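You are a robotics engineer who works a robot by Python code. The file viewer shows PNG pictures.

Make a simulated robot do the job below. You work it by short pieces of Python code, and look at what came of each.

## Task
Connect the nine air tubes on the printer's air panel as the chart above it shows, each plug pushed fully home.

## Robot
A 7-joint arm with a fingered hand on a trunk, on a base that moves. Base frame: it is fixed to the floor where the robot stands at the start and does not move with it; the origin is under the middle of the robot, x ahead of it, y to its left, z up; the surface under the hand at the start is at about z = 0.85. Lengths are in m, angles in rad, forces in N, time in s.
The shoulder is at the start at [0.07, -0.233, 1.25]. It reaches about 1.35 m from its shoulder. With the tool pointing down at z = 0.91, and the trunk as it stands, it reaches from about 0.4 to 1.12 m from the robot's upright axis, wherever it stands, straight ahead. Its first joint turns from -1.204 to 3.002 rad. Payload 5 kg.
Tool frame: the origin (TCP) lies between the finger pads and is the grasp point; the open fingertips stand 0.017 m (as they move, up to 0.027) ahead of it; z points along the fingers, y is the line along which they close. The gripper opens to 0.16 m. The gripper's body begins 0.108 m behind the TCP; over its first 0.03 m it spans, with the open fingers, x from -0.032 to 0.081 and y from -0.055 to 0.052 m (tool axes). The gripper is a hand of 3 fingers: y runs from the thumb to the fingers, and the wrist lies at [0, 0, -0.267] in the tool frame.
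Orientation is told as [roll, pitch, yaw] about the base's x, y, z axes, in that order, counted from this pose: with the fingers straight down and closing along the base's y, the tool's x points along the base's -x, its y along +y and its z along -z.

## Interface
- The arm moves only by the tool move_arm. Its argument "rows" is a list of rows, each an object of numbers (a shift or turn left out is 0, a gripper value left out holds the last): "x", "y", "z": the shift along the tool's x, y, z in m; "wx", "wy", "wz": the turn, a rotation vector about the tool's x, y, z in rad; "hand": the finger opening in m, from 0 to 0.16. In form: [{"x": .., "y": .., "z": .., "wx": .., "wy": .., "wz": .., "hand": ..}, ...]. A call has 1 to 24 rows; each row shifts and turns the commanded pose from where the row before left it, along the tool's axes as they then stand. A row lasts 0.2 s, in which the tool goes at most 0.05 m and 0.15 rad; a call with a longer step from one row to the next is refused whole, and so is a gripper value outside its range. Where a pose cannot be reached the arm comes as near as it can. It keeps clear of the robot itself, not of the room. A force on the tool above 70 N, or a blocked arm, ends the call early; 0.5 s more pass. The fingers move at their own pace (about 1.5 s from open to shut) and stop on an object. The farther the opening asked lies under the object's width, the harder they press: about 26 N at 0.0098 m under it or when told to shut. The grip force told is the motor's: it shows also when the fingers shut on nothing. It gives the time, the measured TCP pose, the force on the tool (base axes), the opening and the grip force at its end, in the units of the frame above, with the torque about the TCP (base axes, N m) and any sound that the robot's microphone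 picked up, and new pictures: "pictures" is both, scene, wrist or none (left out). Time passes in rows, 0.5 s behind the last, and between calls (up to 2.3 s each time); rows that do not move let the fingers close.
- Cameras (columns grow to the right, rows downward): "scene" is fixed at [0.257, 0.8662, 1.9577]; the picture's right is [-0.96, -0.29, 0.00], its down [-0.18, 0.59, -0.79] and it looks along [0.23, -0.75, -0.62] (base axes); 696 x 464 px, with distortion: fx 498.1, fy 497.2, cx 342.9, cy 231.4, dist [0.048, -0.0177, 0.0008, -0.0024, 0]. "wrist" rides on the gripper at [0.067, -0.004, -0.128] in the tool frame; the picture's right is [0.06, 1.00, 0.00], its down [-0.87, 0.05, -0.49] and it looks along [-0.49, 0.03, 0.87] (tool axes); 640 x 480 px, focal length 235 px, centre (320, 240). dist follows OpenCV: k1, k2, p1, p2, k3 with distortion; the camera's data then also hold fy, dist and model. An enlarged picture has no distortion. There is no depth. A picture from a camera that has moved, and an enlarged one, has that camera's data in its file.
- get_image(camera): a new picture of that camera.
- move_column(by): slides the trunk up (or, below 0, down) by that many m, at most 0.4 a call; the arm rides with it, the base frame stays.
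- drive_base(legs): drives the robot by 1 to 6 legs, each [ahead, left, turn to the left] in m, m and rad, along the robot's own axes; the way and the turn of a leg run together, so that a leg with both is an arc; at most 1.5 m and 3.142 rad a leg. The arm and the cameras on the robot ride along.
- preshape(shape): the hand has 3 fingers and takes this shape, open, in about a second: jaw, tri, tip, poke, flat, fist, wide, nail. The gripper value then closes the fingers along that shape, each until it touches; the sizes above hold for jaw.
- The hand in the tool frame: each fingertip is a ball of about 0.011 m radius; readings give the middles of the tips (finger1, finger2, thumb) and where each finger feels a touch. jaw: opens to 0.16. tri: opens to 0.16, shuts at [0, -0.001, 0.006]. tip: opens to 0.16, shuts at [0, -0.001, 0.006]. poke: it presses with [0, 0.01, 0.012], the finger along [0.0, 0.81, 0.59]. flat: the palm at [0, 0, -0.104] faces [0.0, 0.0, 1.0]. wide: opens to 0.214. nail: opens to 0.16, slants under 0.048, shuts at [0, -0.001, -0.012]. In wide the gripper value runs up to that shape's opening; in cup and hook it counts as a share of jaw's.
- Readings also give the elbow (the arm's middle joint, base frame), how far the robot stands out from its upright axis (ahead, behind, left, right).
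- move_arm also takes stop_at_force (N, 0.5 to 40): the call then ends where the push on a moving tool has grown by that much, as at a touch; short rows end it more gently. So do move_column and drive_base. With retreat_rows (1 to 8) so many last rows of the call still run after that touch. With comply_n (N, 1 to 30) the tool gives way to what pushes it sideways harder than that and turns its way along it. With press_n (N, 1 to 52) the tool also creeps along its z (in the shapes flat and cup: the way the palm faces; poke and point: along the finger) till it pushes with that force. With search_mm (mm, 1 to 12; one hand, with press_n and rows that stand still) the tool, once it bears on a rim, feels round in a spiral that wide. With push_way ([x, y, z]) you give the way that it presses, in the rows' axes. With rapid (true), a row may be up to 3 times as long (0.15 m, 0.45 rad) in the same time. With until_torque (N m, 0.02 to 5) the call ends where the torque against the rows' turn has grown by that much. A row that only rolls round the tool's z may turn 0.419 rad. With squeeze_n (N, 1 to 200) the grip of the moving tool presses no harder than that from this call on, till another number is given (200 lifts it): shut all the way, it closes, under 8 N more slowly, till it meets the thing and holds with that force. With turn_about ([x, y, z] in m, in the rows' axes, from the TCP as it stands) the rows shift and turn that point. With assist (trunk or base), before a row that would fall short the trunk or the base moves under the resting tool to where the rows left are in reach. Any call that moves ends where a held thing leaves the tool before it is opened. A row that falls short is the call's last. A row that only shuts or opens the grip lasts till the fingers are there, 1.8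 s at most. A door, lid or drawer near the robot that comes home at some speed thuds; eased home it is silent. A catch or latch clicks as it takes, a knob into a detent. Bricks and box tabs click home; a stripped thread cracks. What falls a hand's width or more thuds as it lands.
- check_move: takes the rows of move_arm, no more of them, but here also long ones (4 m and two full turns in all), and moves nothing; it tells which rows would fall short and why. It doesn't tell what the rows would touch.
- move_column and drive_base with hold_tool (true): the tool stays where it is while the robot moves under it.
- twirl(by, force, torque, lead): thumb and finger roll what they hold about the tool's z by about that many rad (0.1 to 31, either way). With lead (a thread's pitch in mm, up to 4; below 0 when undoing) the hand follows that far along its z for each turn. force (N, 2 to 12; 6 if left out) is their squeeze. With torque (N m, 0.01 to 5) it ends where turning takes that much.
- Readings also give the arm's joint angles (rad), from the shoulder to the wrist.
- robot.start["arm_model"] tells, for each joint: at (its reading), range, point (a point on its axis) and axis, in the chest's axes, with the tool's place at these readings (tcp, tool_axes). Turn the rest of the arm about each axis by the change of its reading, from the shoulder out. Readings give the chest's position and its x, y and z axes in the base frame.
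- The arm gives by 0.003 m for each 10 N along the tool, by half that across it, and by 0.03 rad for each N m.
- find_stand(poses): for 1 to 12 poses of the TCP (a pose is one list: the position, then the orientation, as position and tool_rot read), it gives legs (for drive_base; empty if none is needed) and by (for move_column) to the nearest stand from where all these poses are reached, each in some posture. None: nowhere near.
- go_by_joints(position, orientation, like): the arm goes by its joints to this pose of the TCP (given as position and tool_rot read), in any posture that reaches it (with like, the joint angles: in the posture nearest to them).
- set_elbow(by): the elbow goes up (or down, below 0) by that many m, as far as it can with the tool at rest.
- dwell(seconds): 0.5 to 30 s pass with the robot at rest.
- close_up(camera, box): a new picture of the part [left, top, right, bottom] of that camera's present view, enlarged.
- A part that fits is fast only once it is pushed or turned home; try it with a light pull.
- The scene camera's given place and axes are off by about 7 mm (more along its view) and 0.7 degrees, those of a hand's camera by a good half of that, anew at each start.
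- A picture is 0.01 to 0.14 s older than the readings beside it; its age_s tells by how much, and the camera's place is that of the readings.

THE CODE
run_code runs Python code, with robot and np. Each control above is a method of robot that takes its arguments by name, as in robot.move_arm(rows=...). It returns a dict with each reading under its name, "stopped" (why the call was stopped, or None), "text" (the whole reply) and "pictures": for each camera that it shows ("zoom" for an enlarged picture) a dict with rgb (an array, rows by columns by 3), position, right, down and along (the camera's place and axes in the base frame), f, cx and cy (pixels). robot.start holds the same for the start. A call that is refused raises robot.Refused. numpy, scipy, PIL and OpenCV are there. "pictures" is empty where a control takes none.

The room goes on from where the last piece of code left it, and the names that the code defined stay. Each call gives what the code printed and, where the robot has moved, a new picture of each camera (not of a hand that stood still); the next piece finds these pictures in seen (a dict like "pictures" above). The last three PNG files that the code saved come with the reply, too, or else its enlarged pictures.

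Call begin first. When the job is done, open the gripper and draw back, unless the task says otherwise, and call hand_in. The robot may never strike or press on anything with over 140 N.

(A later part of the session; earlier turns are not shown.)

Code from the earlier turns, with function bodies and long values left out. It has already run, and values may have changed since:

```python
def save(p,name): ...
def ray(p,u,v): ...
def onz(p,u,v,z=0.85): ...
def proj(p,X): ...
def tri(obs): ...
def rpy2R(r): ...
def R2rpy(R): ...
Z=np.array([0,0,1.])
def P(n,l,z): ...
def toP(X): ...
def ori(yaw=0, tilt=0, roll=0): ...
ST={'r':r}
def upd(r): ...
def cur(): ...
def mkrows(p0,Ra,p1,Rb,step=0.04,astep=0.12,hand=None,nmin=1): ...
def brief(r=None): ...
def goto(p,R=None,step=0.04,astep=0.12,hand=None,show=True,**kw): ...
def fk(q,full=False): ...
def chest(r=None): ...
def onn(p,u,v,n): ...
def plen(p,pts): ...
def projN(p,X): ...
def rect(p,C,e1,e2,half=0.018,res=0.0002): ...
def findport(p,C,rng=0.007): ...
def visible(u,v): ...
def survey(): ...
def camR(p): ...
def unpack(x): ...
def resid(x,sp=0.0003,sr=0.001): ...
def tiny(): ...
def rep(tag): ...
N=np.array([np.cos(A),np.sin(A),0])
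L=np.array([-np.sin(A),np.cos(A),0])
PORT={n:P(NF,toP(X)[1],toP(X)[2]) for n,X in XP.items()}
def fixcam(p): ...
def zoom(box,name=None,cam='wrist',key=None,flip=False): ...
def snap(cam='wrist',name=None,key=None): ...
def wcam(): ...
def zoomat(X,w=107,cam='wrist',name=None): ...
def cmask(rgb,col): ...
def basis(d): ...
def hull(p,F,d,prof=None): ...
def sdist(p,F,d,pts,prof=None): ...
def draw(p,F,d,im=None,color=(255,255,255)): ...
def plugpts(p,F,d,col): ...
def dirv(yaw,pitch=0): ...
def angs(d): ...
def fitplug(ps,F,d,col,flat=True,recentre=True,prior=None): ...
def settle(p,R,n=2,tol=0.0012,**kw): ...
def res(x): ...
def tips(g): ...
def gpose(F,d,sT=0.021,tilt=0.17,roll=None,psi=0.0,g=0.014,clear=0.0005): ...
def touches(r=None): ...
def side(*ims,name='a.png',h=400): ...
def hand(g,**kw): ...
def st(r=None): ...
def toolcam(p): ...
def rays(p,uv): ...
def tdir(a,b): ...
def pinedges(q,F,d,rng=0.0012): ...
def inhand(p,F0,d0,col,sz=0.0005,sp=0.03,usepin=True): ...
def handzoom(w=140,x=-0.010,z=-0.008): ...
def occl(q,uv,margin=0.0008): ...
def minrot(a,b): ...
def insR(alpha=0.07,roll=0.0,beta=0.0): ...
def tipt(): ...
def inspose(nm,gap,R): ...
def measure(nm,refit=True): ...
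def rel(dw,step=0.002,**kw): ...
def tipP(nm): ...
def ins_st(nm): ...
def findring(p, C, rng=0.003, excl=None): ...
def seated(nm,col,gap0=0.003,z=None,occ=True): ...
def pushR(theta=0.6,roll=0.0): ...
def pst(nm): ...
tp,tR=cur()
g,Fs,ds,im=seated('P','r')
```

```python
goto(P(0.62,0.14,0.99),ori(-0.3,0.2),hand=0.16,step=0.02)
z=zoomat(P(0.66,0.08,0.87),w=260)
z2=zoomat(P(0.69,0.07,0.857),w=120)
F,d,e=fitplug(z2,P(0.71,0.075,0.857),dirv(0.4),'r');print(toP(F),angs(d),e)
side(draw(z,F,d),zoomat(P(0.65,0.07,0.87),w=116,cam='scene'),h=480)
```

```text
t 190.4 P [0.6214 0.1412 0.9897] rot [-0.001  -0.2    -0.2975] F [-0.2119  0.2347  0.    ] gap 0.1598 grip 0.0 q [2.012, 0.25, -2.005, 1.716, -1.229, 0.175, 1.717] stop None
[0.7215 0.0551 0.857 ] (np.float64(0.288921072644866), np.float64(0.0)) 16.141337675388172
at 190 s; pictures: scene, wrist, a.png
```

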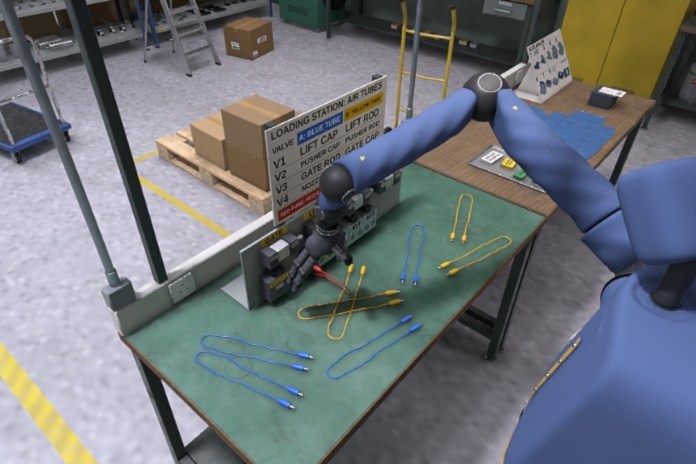

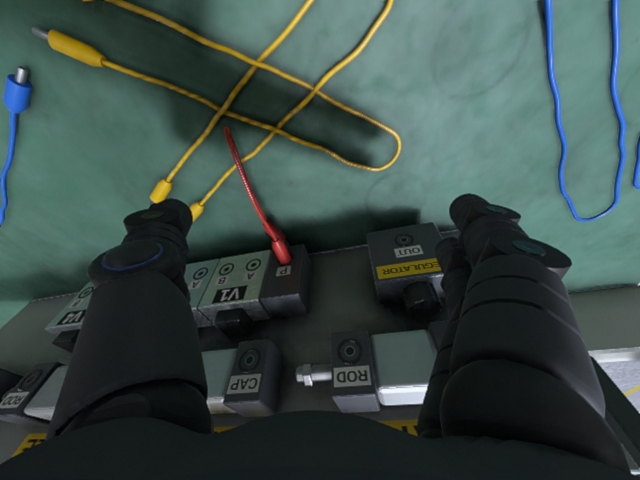

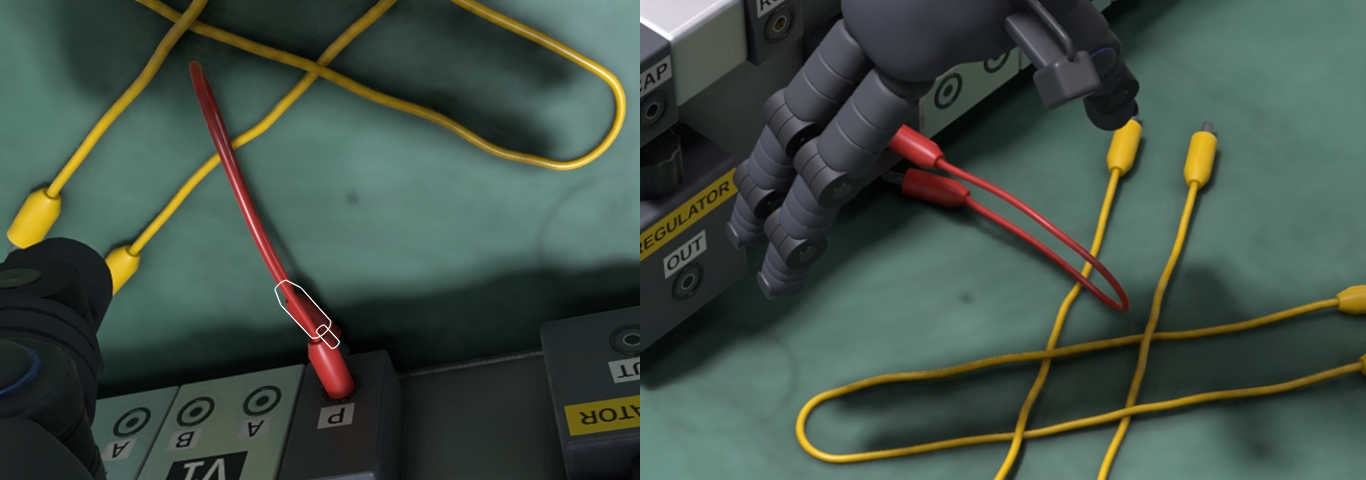

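```python
def thumbpose(Xt,R):
    return Xt-R@np.array(ST['r']['fingertips'][2])
R=ori(0,0.2,0.12)
goto(thumbpose(P(0.668,0.012,0.93),R),R,step=0.02)
goto(thumbpose(P(0.668,0.012,0.86),R),R,step=0.005,stop_at_force=2.5);st()
rel(0.0012*Z)
tp,tR=cur();zt=(tp+tR@np.array(ST['r']['fingertips'][2]))[2];print(zt)
goto(thumbpose(P(0.672,0.08,zt),R),R,step=0.005,stop_at_force=4)
side(snap(),zoomat(P(0.65,0.12,0.87),w=116,cam='scene'),h=400)
```

```text
t 191.8 P [0.6663 0.1045 0.9454] rot [ 0.123  -0.197  -0.0345] F [0.5439 1.0021 0.4   ] gap 0.1598 grip 0.0 q [1.951, 0.384, -2.051, 1.691, -1.028, 0.147, 1.326] stop None
t 195.4 P [0.6674 0.1008 0.8771] rot [ 0.122  -0.196  -0.0255] F [ 0.544  -0.7443  0.3   ] gap 0.1587 grip 0.0 q [1.874, 0.375, -2.093, 1.672, -0.967, 0.08, 1.302] stop stopped in row 14: the force on the tool changed by as much as was asked; the commanded pose now lies on the row's line, as far along as the tool got
t 195.4 P [0.6674 0.1008 0.8771] rot [ 0.122  -0.196  -0.0255] F [ 0.544  -0.7443  0.3   ] gap 0.1587 grip 0.0 q [1.874, 0.375, -2.093, 1.672, -0.967, 0.08, 1.302] stop stopped in row 14: the force on the tool changed by as much as was asked; the commanded pose now lies on the row's line, as far along as the tool got
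   tips [[0.0149, 0.0904, 0.0062], [-0.015, 0.0908, 0.0061], [-0.0002, -0.0924, 0.0037]] {}
0.8638219646274929
t 199.4 P [0.6717 0.1712 0.8791] rot [ 0.127  -0.197  -0.0245] F [ 0.9792 -0.9905 -0.5   ] gap 0.1595 grip 0.0 q [1.852, 0.271, -2.056, 1.611, -0.984, 0.084, 1.353] stop None
at 199 s; pictures: scene, wrist, a.png
```

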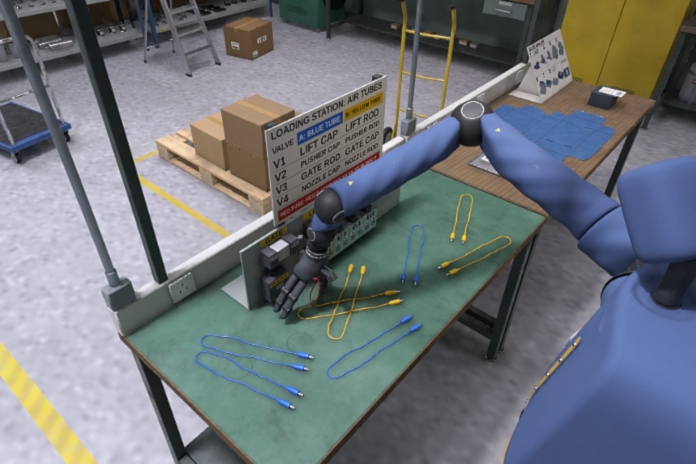

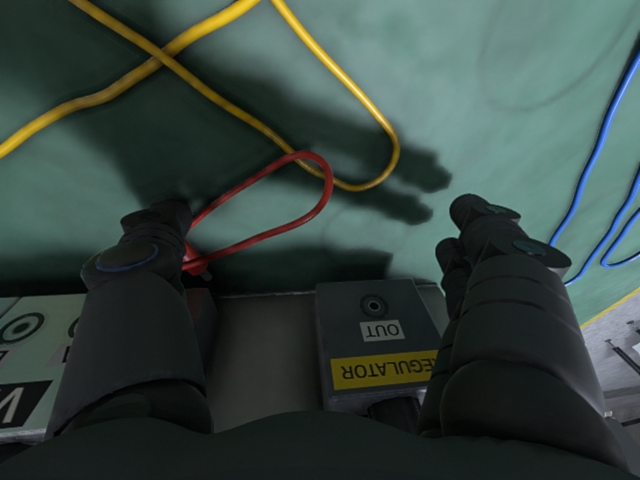

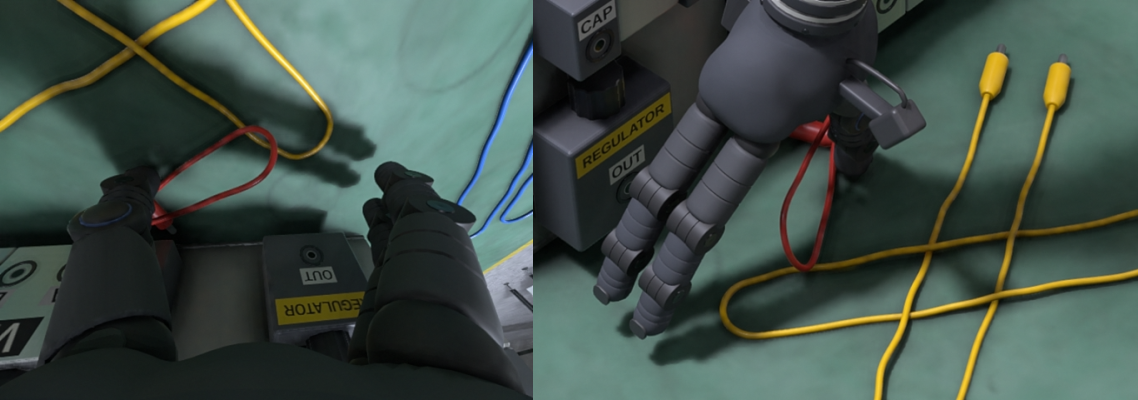

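```python
rel(-0.015*L-0.01*N,step=0.005)
rel(0.07*Z-0.02*N,step=0.01)
goto(P(0.60,0.12,0.97),ori(0,0.2),step=0.02)
z=zoomat(P(0.67,0.10,0.87),w=200)
side(z,zoomat(P(0.65,0.1,0.87),w=116,cam='scene'),h=480)
```

```text
t 203.9 P [0.5986 0.1193 0.9686] rot [ 0.001  -0.207  -0.0025] F [0.1832 0.0802 0.1   ] gap 0.1588 grip 0.0 q [2.016, 0.326, -2.042, 1.829, -1.134, 0.115, 1.463] stop None
at 204 s; pictures: scene, wrist, a.png
```

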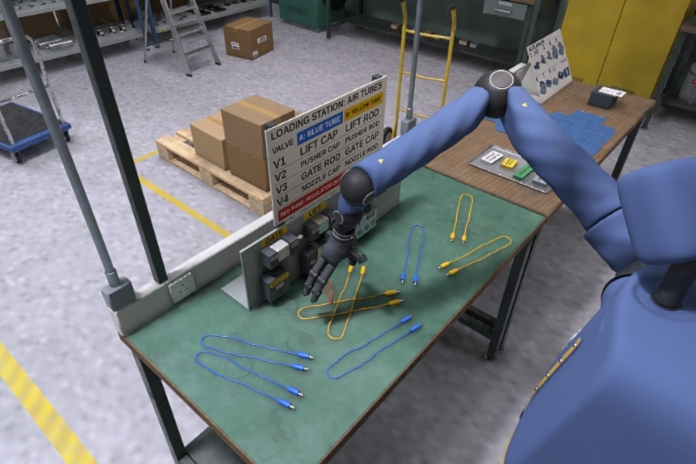

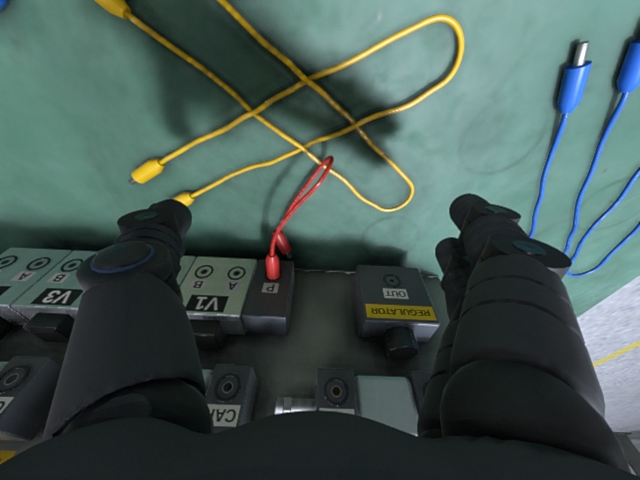

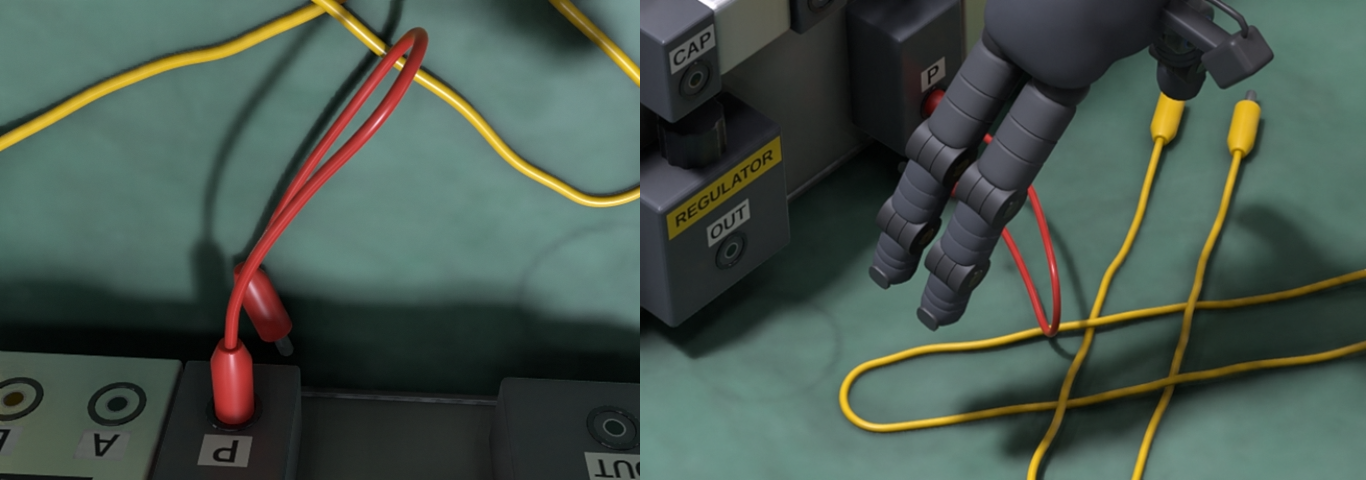

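```python
for uv in [(245,265),(275,222),(300,180),(330,135),(370,80)]:
    print(toP(onz(z,*uv,0.854)))
a=onz(z,275,222,0.854);b=onz(z,330,135,0.854);dd=(a-b)/np.linalg.norm(a-b);c=onz(z,303,176,0.854);print(angs(dd),toP(c))
print([toP(onz(z,*uv,0.9)) for uv in [(232,345),(245,272),(300,205),(380,115)]])
r=upd(robot.preshape(shape='nail'))
R=ori(angs(dd)[0],0,0);p=c.copy();p[2]=0.8485
goto(p+0.08*Z,R,hand=0.036,step=0.02,stop_at_force=4)
side(handzoom(w=250,z=0.05),zoomat(P(0.65,0.1,0.9),w=116,cam='scene'),h=440)
```

```text
[0.6952 0.0692 0.854 ]
[0.6739 0.0818 0.854 ]
[0.6551 0.0915 0.854 ]
[0.6365 0.102  0.854 ]
[0.616  0.1148 0.854 ]
(np.float64(-0.4960791336851276), np.float64(0.0)) [0.6533 0.0926 0.854 ]
[array([0.6928, 0.0721, 0.9   ]), array([0.6601, 0.0788, 0.9   ]), array([0.6338, 0.0966, 0.9   ]), array([0.6038, 0.1183, 0.9   ])]
t 208.2 P [0.6544 0.092  0.9297] rot [-0.001   0.007  -0.4965] F [-0.3093  0.9562  0.3   ] gap 0.0364 grip 0.0 q [1.906, 0.295, -2.037, 1.527, -1.222, 0.335, 1.698] stop None
at 208 s; pictures: scene, wrist, a.png
```

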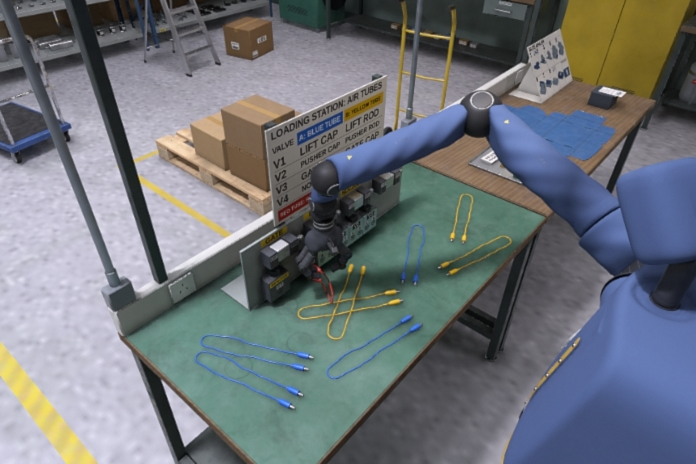

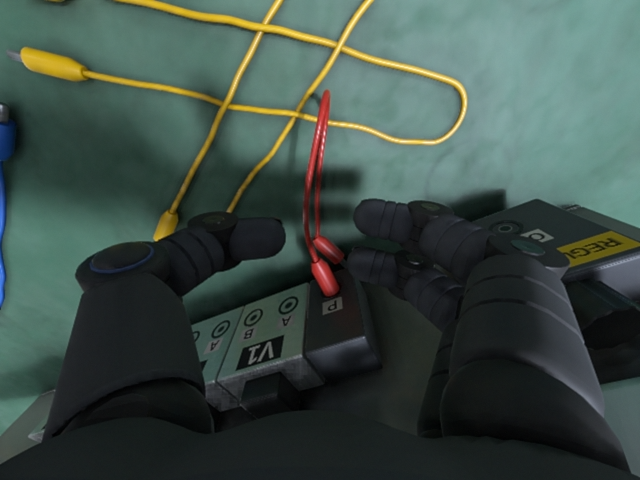

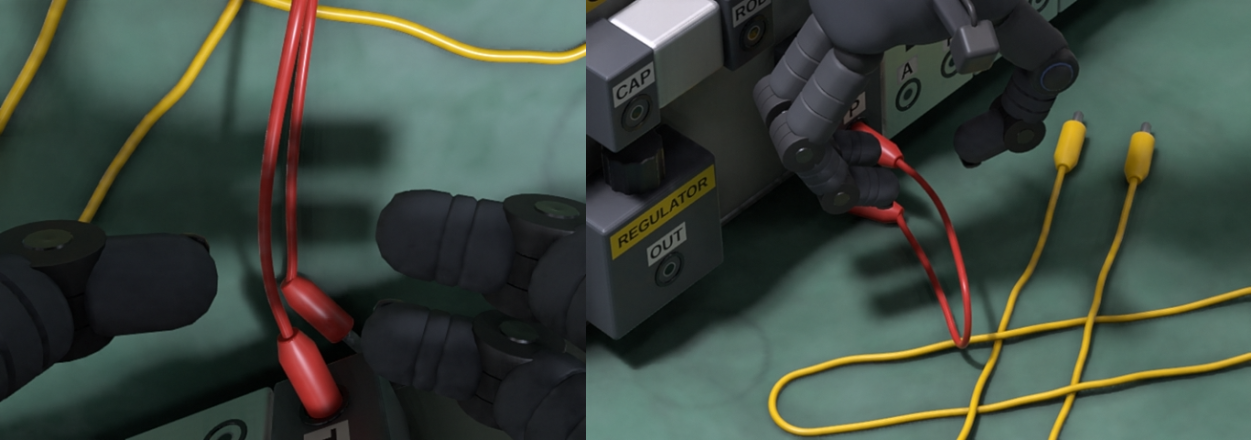

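```python
w=snap()
for uv in [(467,103),(440,140),(400,140),(380,131),(440,78),(360,54)]: print(uv,toP(onz(w,*uv,0.852)))
ya=onz(w,405,140,0.852);yb=onz(w,438,140,0.852);dy=(yb-ya)/np.linalg.norm(yb-ya);print(angs(dy))
def down(R,p,f=3.0):
    q=p.copy();q[2]=0.8485
    goto(q+0.018*Z,R,step=0.012,stop_at_force=4,show=False);settle(q+0.016*Z,R,stop_at_force=4)
    r=goto(q-0.004*Z,R,step=0.002,stop_at_force=f,show=False)
    r=upd(robot.move_arm(rows=[dict(z=0)]*2,press_n=3));st()
    return r
def pinch(sq=5):
    r=upd(robot.move_arm(rows=[dict(hand=0.0)],squeeze_n=sq,press_n=3));r=upd(robot.dwell(seconds=0.7));st();return r
```

```text
(467, 103) [0.6415 0.2224 0.852 ]
(440, 140) [0.6589 0.1988 0.852 ]
(400, 140) [0.6451 0.1696 0.852 ]
(380, 131) [0.6319 0.157  0.852 ]
(440, 78) [0.617  0.2072 0.852 ]
(360, 54) [0.5793 0.1598 0.852 ]
(np.float64(1.1299297980965448), np.float64(0.0))
at 208 s; pictures: none, as the robot has not moved
```

```python
c=P(0.640,0.220,0.85);R=ori(-0.45,0,0)
goto(P(0.63,0.12,0.96),R,step=0.02,show=False);goto(c+0.09*Z,R,hand=0.024,step=0.02,show=False)
down(R,c)
r=upd(robot.move_arm(rows=[dict(hand=0.002)],squeeze_n=5,press_n=2));r=upd(robot.dwell(seconds=0.5));st()
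rel(0.006*Z);ims=[handzoom(w=250)]
goto(P(0.565,0.262,0.853),ori(-0.15,0,0),step=0.008,stop_at_force=5)
hand(0.024);rel(0.09*Z,step=0.015)
ims.append(snap());side(*ims)
```

```text
t 218.7 P [0.6387 0.2199 0.8486] rot [-0.003  -0.001  -0.4435] F [-0.7387  0.4408  4.5   ] gap 0.0241 grip 0.0 q [1.791, 0.101, -2.032, 1.424, -1.171, 0.272, 1.758] stop None
   tips [[0.015, 0.0234, -0.0126], [-0.0151, 0.0225, -0.012], [-0.0001, -0.0239, -0.0133]] {'touch': [[0.0174, 0.0199, -0.0021], [-0.014, 0.0207, -0.0018], [-0.0002, -0.0233, -0.0009]]}
t 219.9 P [0.6396 0.2197 0.8481] rot [-0.001  -0.003  -0.4435] F [0.4122 1.0536 3.1   ] gap 0.0007 grip 0.0 q [1.791, 0.101, -2.032, 1.422, -1.171, 0.272, 1.758] stop None
   tips [[0.0148, 0.0103, -0.0117], [-0.0154, 0.0099, -0.0119], [0.0, -0.0134, -0.0129]] {'touch': [[0.0149, 0.0095, -0.0007], [-0.0149, 0.0106, -0.0012], [-0.0001, -0.0129, -0.0011]]}
t 225.2 P [0.5648 0.2619 0.8526] rot [ 0.006   0.005  -0.1575] F [ 0.0401 -0.0916  0.    ] gap 0.0 grip 5.2 q [1.82, 0.084, -2.009, 1.59, -1.143, 0.237, 1.646] stop None
at 228 s; pictures: scene, wrist, a.png
```

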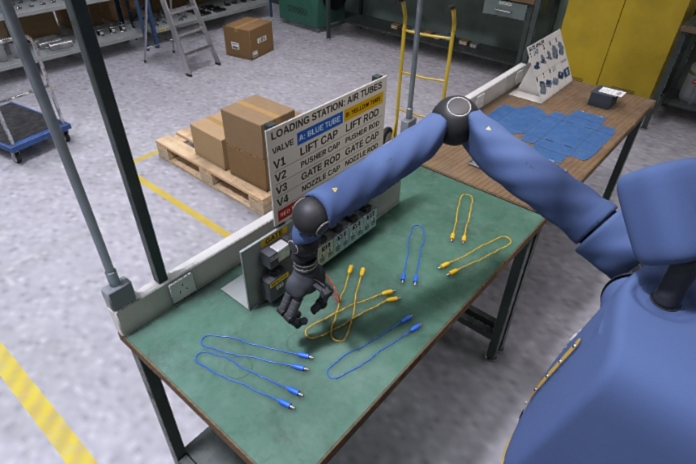

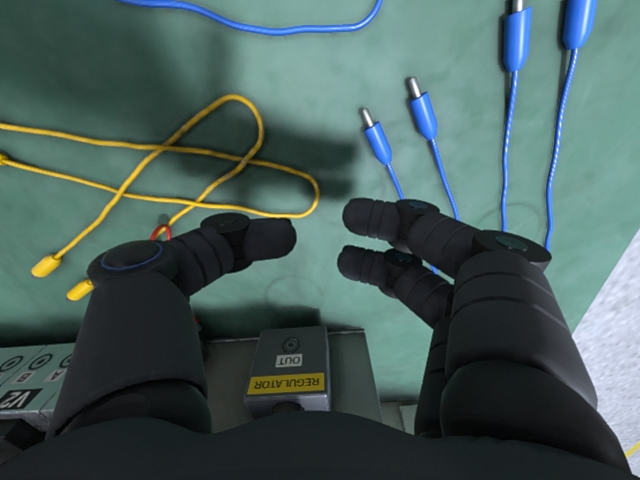

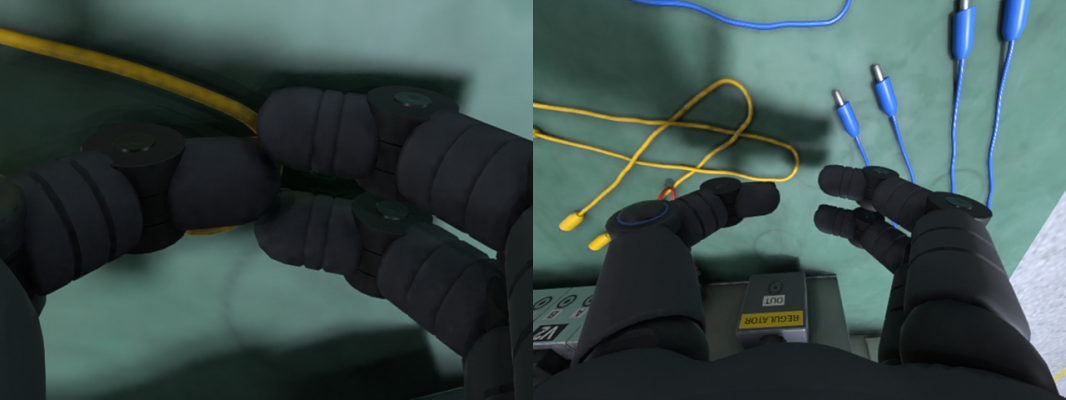

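```python
c=P(0.6533,0.0926,0.85);R=ori(-0.496,0,0)
goto(c+0.09*Z,R,hand=0.03,step=0.02,show=False)
down(R,c)
ims=[handzoom(w=200)]
r=upd(robot.move_arm(rows=[dict(hand=0.002)],squeeze_n=5,press_n=2));r=upd(robot.dwell(seconds=0.5));st()
rel(0.004*Z);ims.append(handzoom(w=200))
goto(P(0.63,0.11,0.853),ori(-0.55,0,0),step=0.005,stop_at_force=5)
ims.append(snap());side(*ims)
```

```text
t 238.2 P [0.6522 0.0926 0.8486] rot [ 0.001   0.     -0.4925] F [-0.1145 -0.4867  2.4   ] gap 0.0298 grip 0.0 q [1.81, 0.29, -2.061, 1.515, -1.162, 0.246, 1.7] stop None
   tips [[0.0148, 0.0253, -0.0116], [-0.0156, 0.0254, -0.0124], [0.0, -0.0274, -0.0132]] {'touch': [[0.0147, 0.0194, -0.0009], None, [-0.0001, -0.0275, -0.0008]]}
t 239.7 P [0.6524 0.0926 0.8487] rot [ 0.001   0.     -0.4925] F [ 0.0401 -0.0916  3.2   ] gap 0.0001 grip 0.0 q [1.81, 0.29, -2.061, 1.515, -1.162, 0.246, 1.7] stop None
   tips [[0.0148, 0.0071, -0.0125], [-0.0149, 0.0068, -0.0112], [-0.0004, -0.0131, -0.0129]] {'touch': [[0.0154, 0.0067, -0.0008], [-0.0148, 0.0066, -0.0009], [-0.0001, -0.0125, -0.0005]]}
t 242.5 P [0.632  0.1106 0.8512] rot [ 0.003  -0.005  -0.5565] F [ 0.1947  0.3035 -0.1   ] gap 0.0001 grip 5.3 q [1.805, 0.288, -2.03, 1.566, -1.182, 0.215, 1.81] stop None
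at 243 s; pictures: scene, wrist, a.png
```

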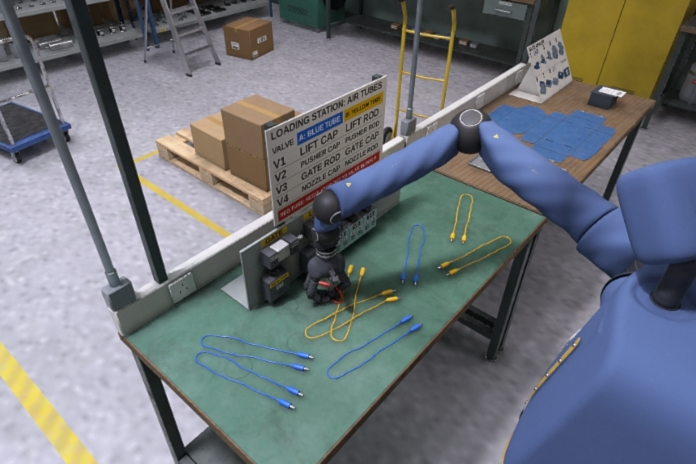

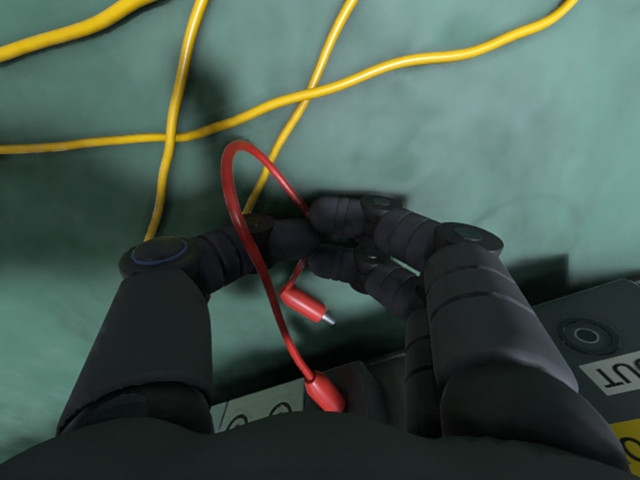

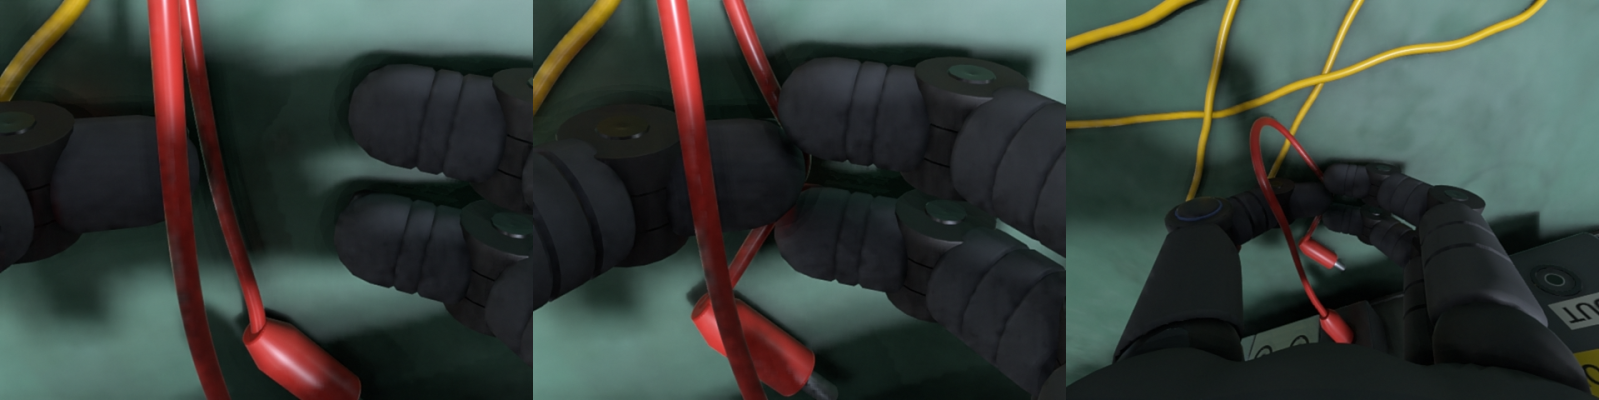

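```python
goto(P(0.607,0.172,0.852),ori(-0.7,0,0),step=0.005,stop_at_force=3)
ims=[snap()]
hand(0.04);rel(0.03*Z-0.0*L,step=0.006,stop_at_force=3);ims.append(snap())
side(*ims)
```

```text
t 245.7 P [0.6054 0.1706 0.8531] rot [-0.008   0.003  -0.6955] F [ 1.1968 -0.2404  0.4   ] gap 0.0001 grip 5.2 q [1.78, 0.218, -1.977, 1.571, -1.216, 0.204, 2.03] stop None
at 249 s; pictures: scene, wrist, a.png
```

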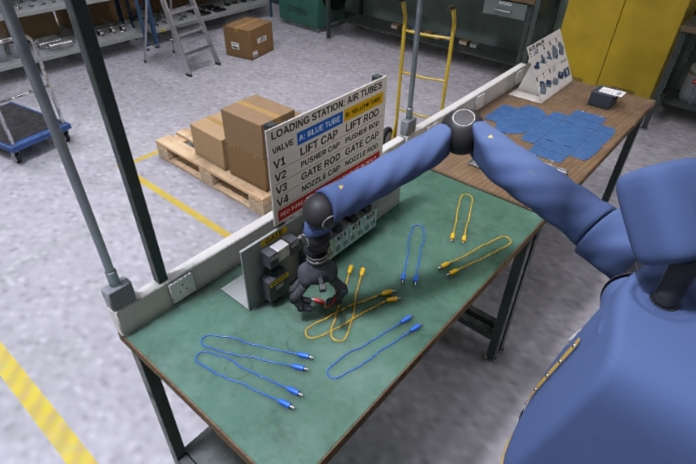

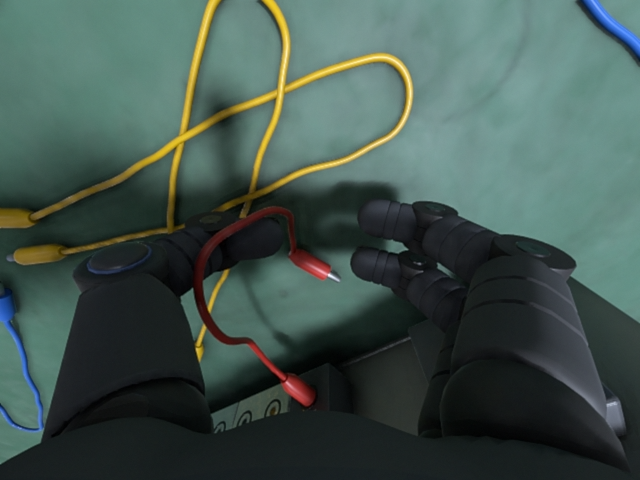

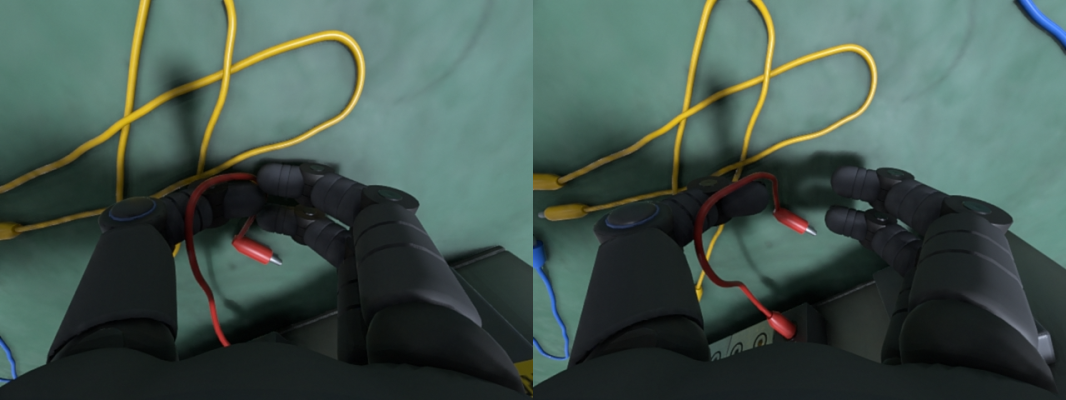

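```python
rel(-0.012*Z,step=0.006)
hand(0.14);ims=[snap()]
rel(0.08*Z,step=0.01,stop_at_force=3)
goto(P(0.59,0.14,0.96),ori(0,0.0),step=0.02)
z=zoomat(P(0.65,0.12,0.86),w=220)
F,d,e=fitplug(zoomat(P(0.635,0.14,0.857),w=120),P(0.65,0.145,0.857),dirv(0.3),'r');print(toP(F),angs(d),e)
side(ims[0],draw(z,F,d),zoomat(P(0.65,0.1,0.87),w=116,cam='scene'))
```

```text
t 256.7 P [0.5894 0.1395 0.9583] rot [ 0.004  -0.001  -0.0025] F [0.0457 0.8933 0.4   ] gap 0.1401 grip 0.0 q [2.004, 0.26, -2.066, 1.691, -1.145, 0.363, 1.395] stop None
[0.6663 0.1426 0.857 ] (np.float64(1.9529525994107406), np.float64(0.0)) 0.078348505323769
at 257 s; pictures: scene, wrist, a.png
```

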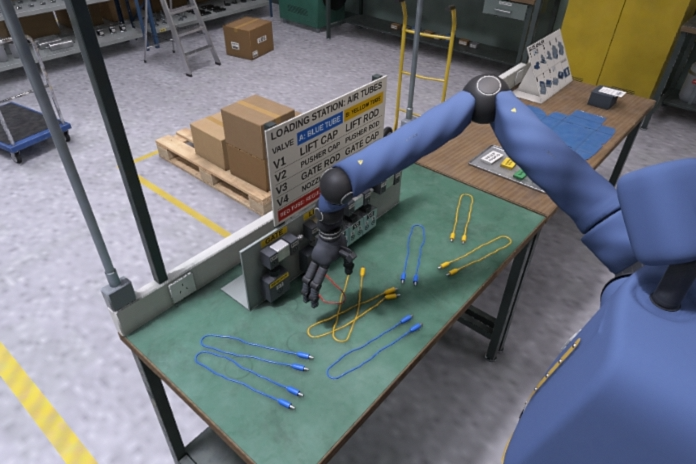

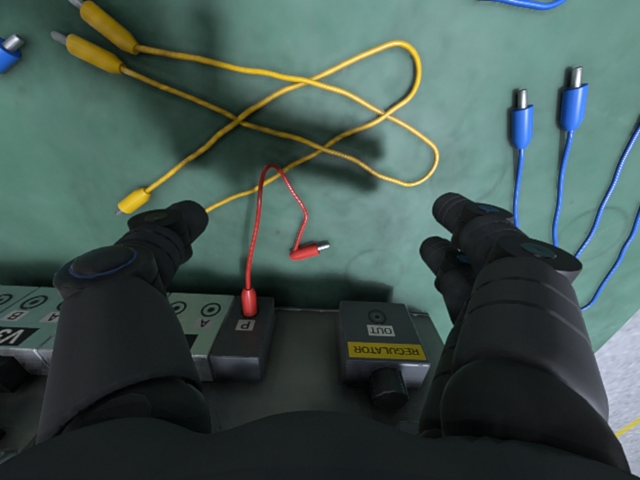

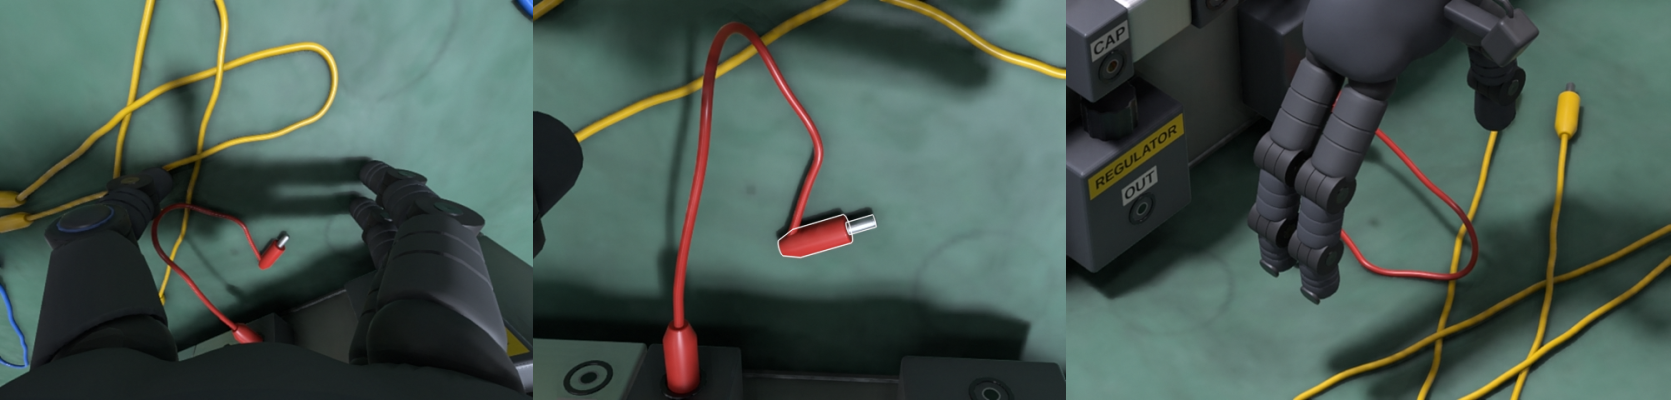

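```python
r=upd(robot.preshape(shape='jaw'))
R=ori(1.57,0,0.14)
goto(thumbpose(P(0.69,0.12,0.95),R),R,step=0.02,show=False)
settle(thumbpose(P(0.702,0.119,0.90),R),R,step=0.01,stop_at_force=3)
goto(thumbpose(P(0.702,0.119,0.86),R),R,step=0.004,stop_at_force=2.5);rel(0.001*Z);st()
ims=[snap()]
rel(-0.03*N,step=0.004,stop_at_force=3);ims.append(snap())
side(*ims)
```

```text
t 266.9 P [0.6118 0.1181 0.8778] rot [0.144  0.001  1.5725] F [ 1.7751 -0.3148  1.5   ] gap 0.1596 grip 0.0 q [1.936, 0.195, -2.218, 1.532, -1.054, 0.513, -0.279] stop None
t 267.5 P [0.6117 0.1179 0.8778] rot [0.144  0.001  1.5735] F [0.4809 0.6471 1.2   ] gap 0.1598 grip 0.0 q [1.936, 0.195, -2.218, 1.532, -1.054, 0.513, -0.281] stop None
   tips [[0.0156, 0.0916, 0.0076], [-0.0145, 0.0907, 0.0074], [0.0007, -0.0923, 0.0038]] {'touch': [None, None, [0.0001, -0.0943, 0.015]]}
at 270 s; pictures: scene, wrist, a.png
```

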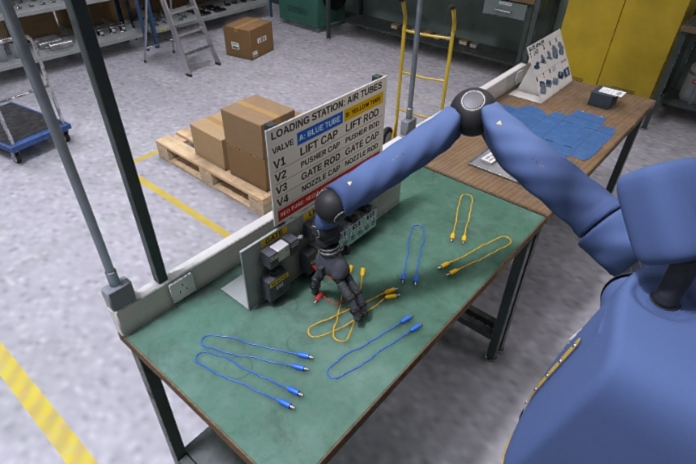

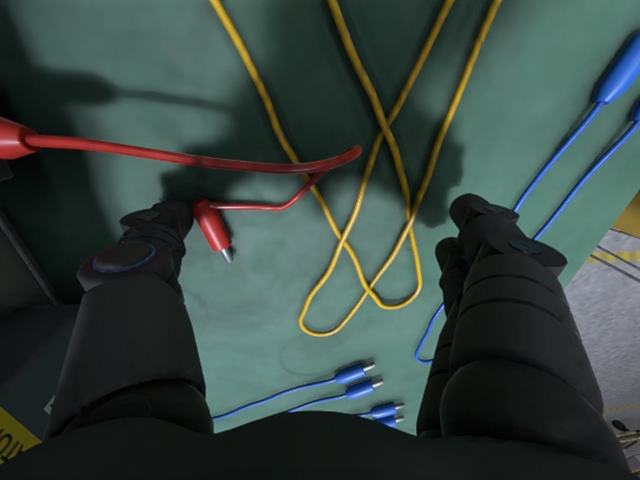

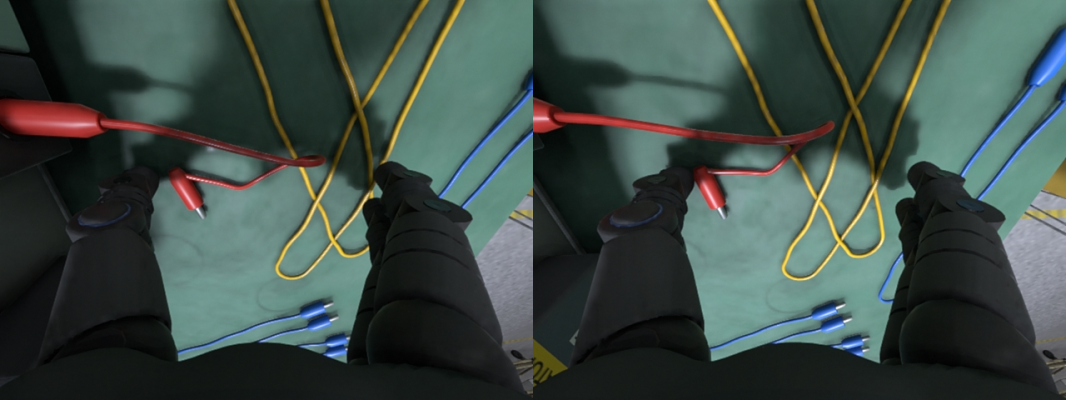

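```python
rel(0.006*N);rel(0.06*Z,step=0.012)
goto(P(0.62,0.12,0.95),ori(0.9,0.0),step=0.02)
z=zoomat(P(0.65,0.125,0.857),w=140)
F,d,e=fitplug(z,P(0.648,0.143,0.857),dirv(1.85),'r');print(toP(F),angs(d),e)
side(draw(z,F,d))
```

```text
t 273.7 P [0.6196 0.1174 0.9487] rot [0.     0.002  0.8955] F [-0.4982 -0.1088 -0.5   ] gap 0.16 grip 0.0 q [1.972, 0.274, -2.07, 1.625, -1.171, 0.36, 0.419] stop None
[0.6455 0.1442 0.857 ] (np.float64(1.8606291284312413), np.float64(0.0)) 0.1356082335133638
at 274 s; pictures: scene, wrist, a.png
```

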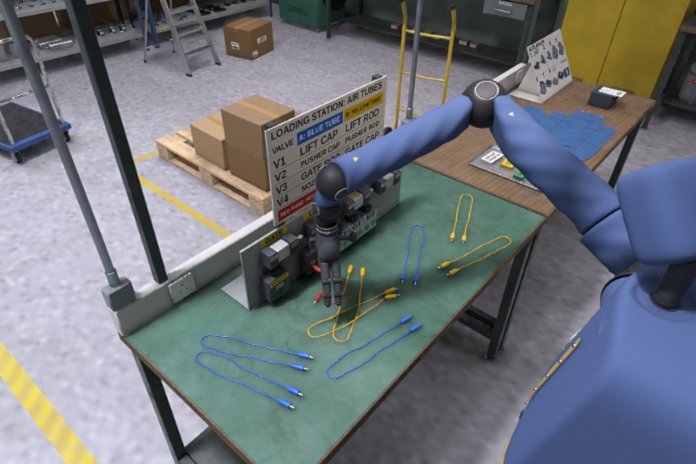

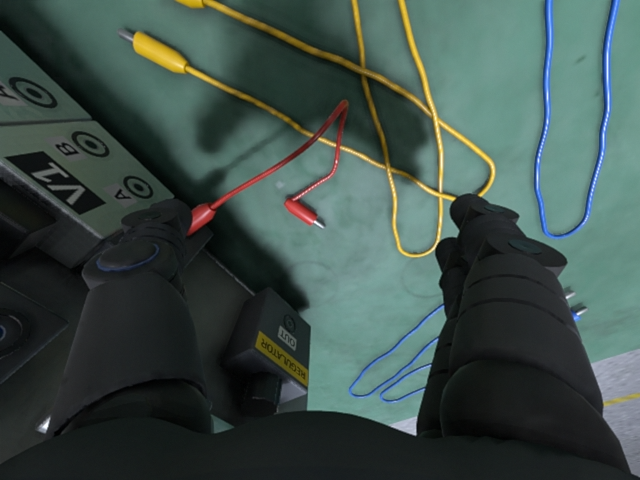

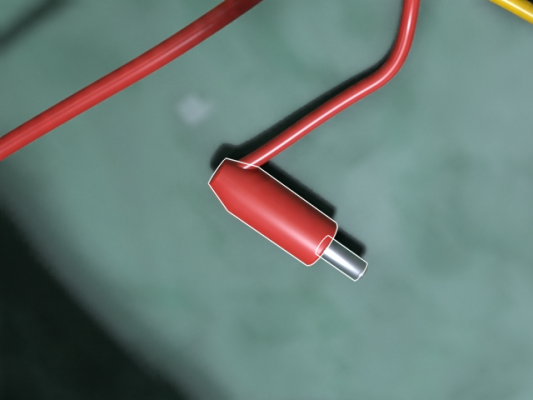

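```python
R=ori(1.57,0,0.14)
t0=F-0.029*d+0.026*N;t0[2]=0.9
goto(thumbpose(t0+0.04*Z,R),R,step=0.02,show=False)
settle(thumbpose(t0,R),R,step=0.01,stop_at_force=3)
goto(thumbpose(t0-0.04*Z,R),R,step=0.004,stop_at_force=2.5);rel(0.0015*Z)
rel(-0.048*N+0.015*L,step=0.004,stop_at_force=3);ims=[snap()]
rel(0.006*N);rel(0.06*Z,step=0.012)
goto(P(0.59,0.13,0.95),ori(0.9,0.0),step=0.02)
z=zoomat(P(0.62,0.135,0.857),w=160)
F,d,e=fitplug(z,P(0.615,0.155,0.857),dirv(1.7),'r');print(toP(F),angs(d),e)
side(ims[0],draw(z,F,d))
```

```text
t 280.9 P [0.592  0.118  0.8771] rot [0.132  0.002  1.5775] F [-0.7215 -0.0974  2.4   ] gap 0.16 grip 0.0 q [1.936, 0.222, -2.192, 1.597, -1.061, 0.463, -0.246] stop stopped in row 11: the force on the tool changed by as much as was asked; the commanded pose now lies on the row's line, as far along as the tool got
t 288.5 P [0.5918 0.13   0.9486] rot [0.002  0.002  0.8985] F [ 0.7273 -0.6641  0.1   ] gap 0.16 grip 0.1 q [1.977, 0.276, -2.056, 1.688, -1.164, 0.344, 0.476] stop None
[0.6009 0.1484 0.857 ] (np.float64(2.2699067035346103), np.float64(0.0)) 0.0820707552560821
at 289 s; pictures: scene, wrist, a.png
```

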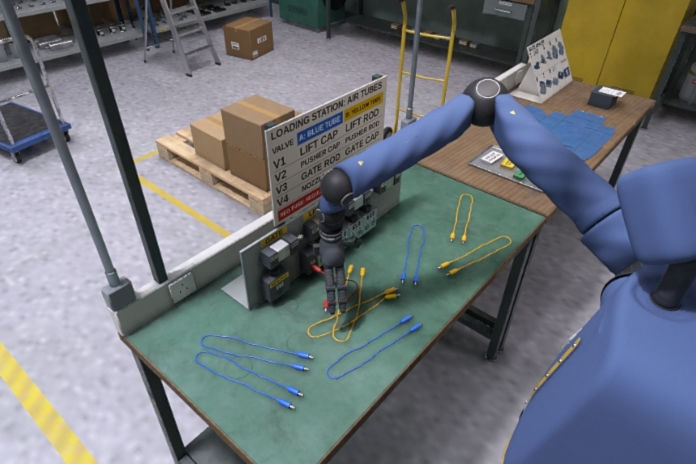

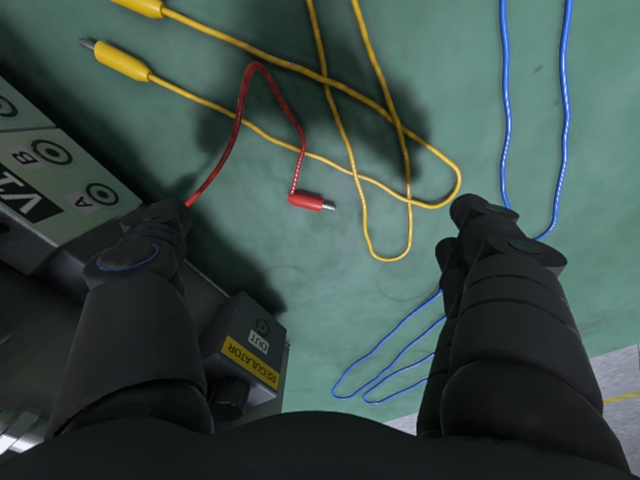

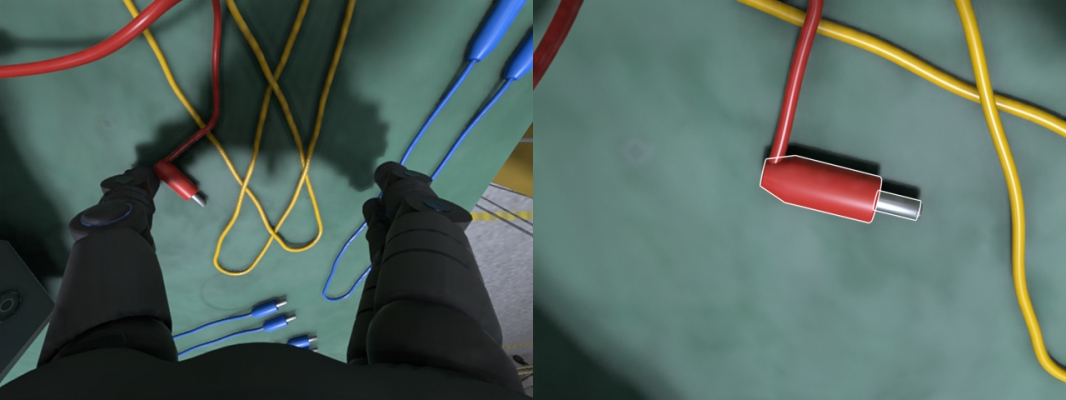

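```python
r=upd(robot.preshape(shape='nail'))
def npose(F,d,sT=0.0215,psi=0.03):
    R=ori(angs(d)[0]+psi,0,0);p=F-sT*d+0.001*np.cross(Z,d);p[2]=0.8485;return p,R
p,R=npose(F,d,sT=0.008,psi=-0.13)
goto(p+0.07*Z,R,hand=0.024,step=0.02,show=False)
down(R,p);ims=[handzoom(w=200)]
pinch(5);rel(0.004*Z);st();ims.append(handzoom(w=200))
goto(P(0.622,0.168,0.853),ori(1.0,0,0),step=0.005,astep=0.08,stop_at_force=3);ims.append(snap())
side(*ims)
```

```text
t 299.1 P [0.6049 0.1415 0.8491] rot [0.001  0.002  2.1435] F [-0.5725 -0.6872  3.9   ] gap 0.0248 grip 0.1 q [1.922, 0.194, -2.211, 1.635, -0.984, 0.304, -0.737] stop None
   tips [[0.0153, 0.0232, -0.0122], [-0.0143, 0.023, -0.0123], [-0.0003, -0.0235, -0.0136]] {'touch': [[0.0153, 0.0182, -0.0016], None, None]}
t 300.6 P [0.6049 0.1432 0.8475] rot [0.001  0.     2.1435] F [-0.1718  0.1431  2.5   ] gap 0.0088 grip 4.3 q [1.922, 0.194, -2.211, 1.635, -0.984, 0.305, -0.737] stop None
   tips [[0.015, 0.0133, -0.0122], [-0.0144, 0.0148, -0.0114], [-0.0002, -0.0171, -0.0127]] {'touch': [[0.0138, 0.0056, -0.0082], [-0.016, 0.0073, -0.008], [0.0018, -0.0079, -0.009]]}
t 301.5 P [0.6048 0.142  0.8516] rot [0.001  0.002  2.1435] F [-0.2347 -0.2119  0.1   ] gap 0.0079 grip 5.1 q [1.925, 0.195, -2.208, 1.635, -0.986, 0.307, -0.737] stop None
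   tips [[0.015, 0.0133, -0.0122], [-0.0144, 0.0148, -0.0114], [-0.0002, -0.0171, -0.0127]] {'touch': [[0.013, 0.0042, -0.0106], [-0.0165, 0.0058, -0.0087], [0.0019, -0.0072, -0.0098]]}
t 305.0 P [0.6222 0.1684 0.8523] rot [ 0.008  -0.004   0.9985] F [-0.3837  0.3779 -0.1   ] gap 0.0079 grip 5.0 q [1.813, 0.206, -2.032, 1.543, -1.161, 0.248, 0.323] stop None
at 305 s; pictures: scene, wrist, a.png
```

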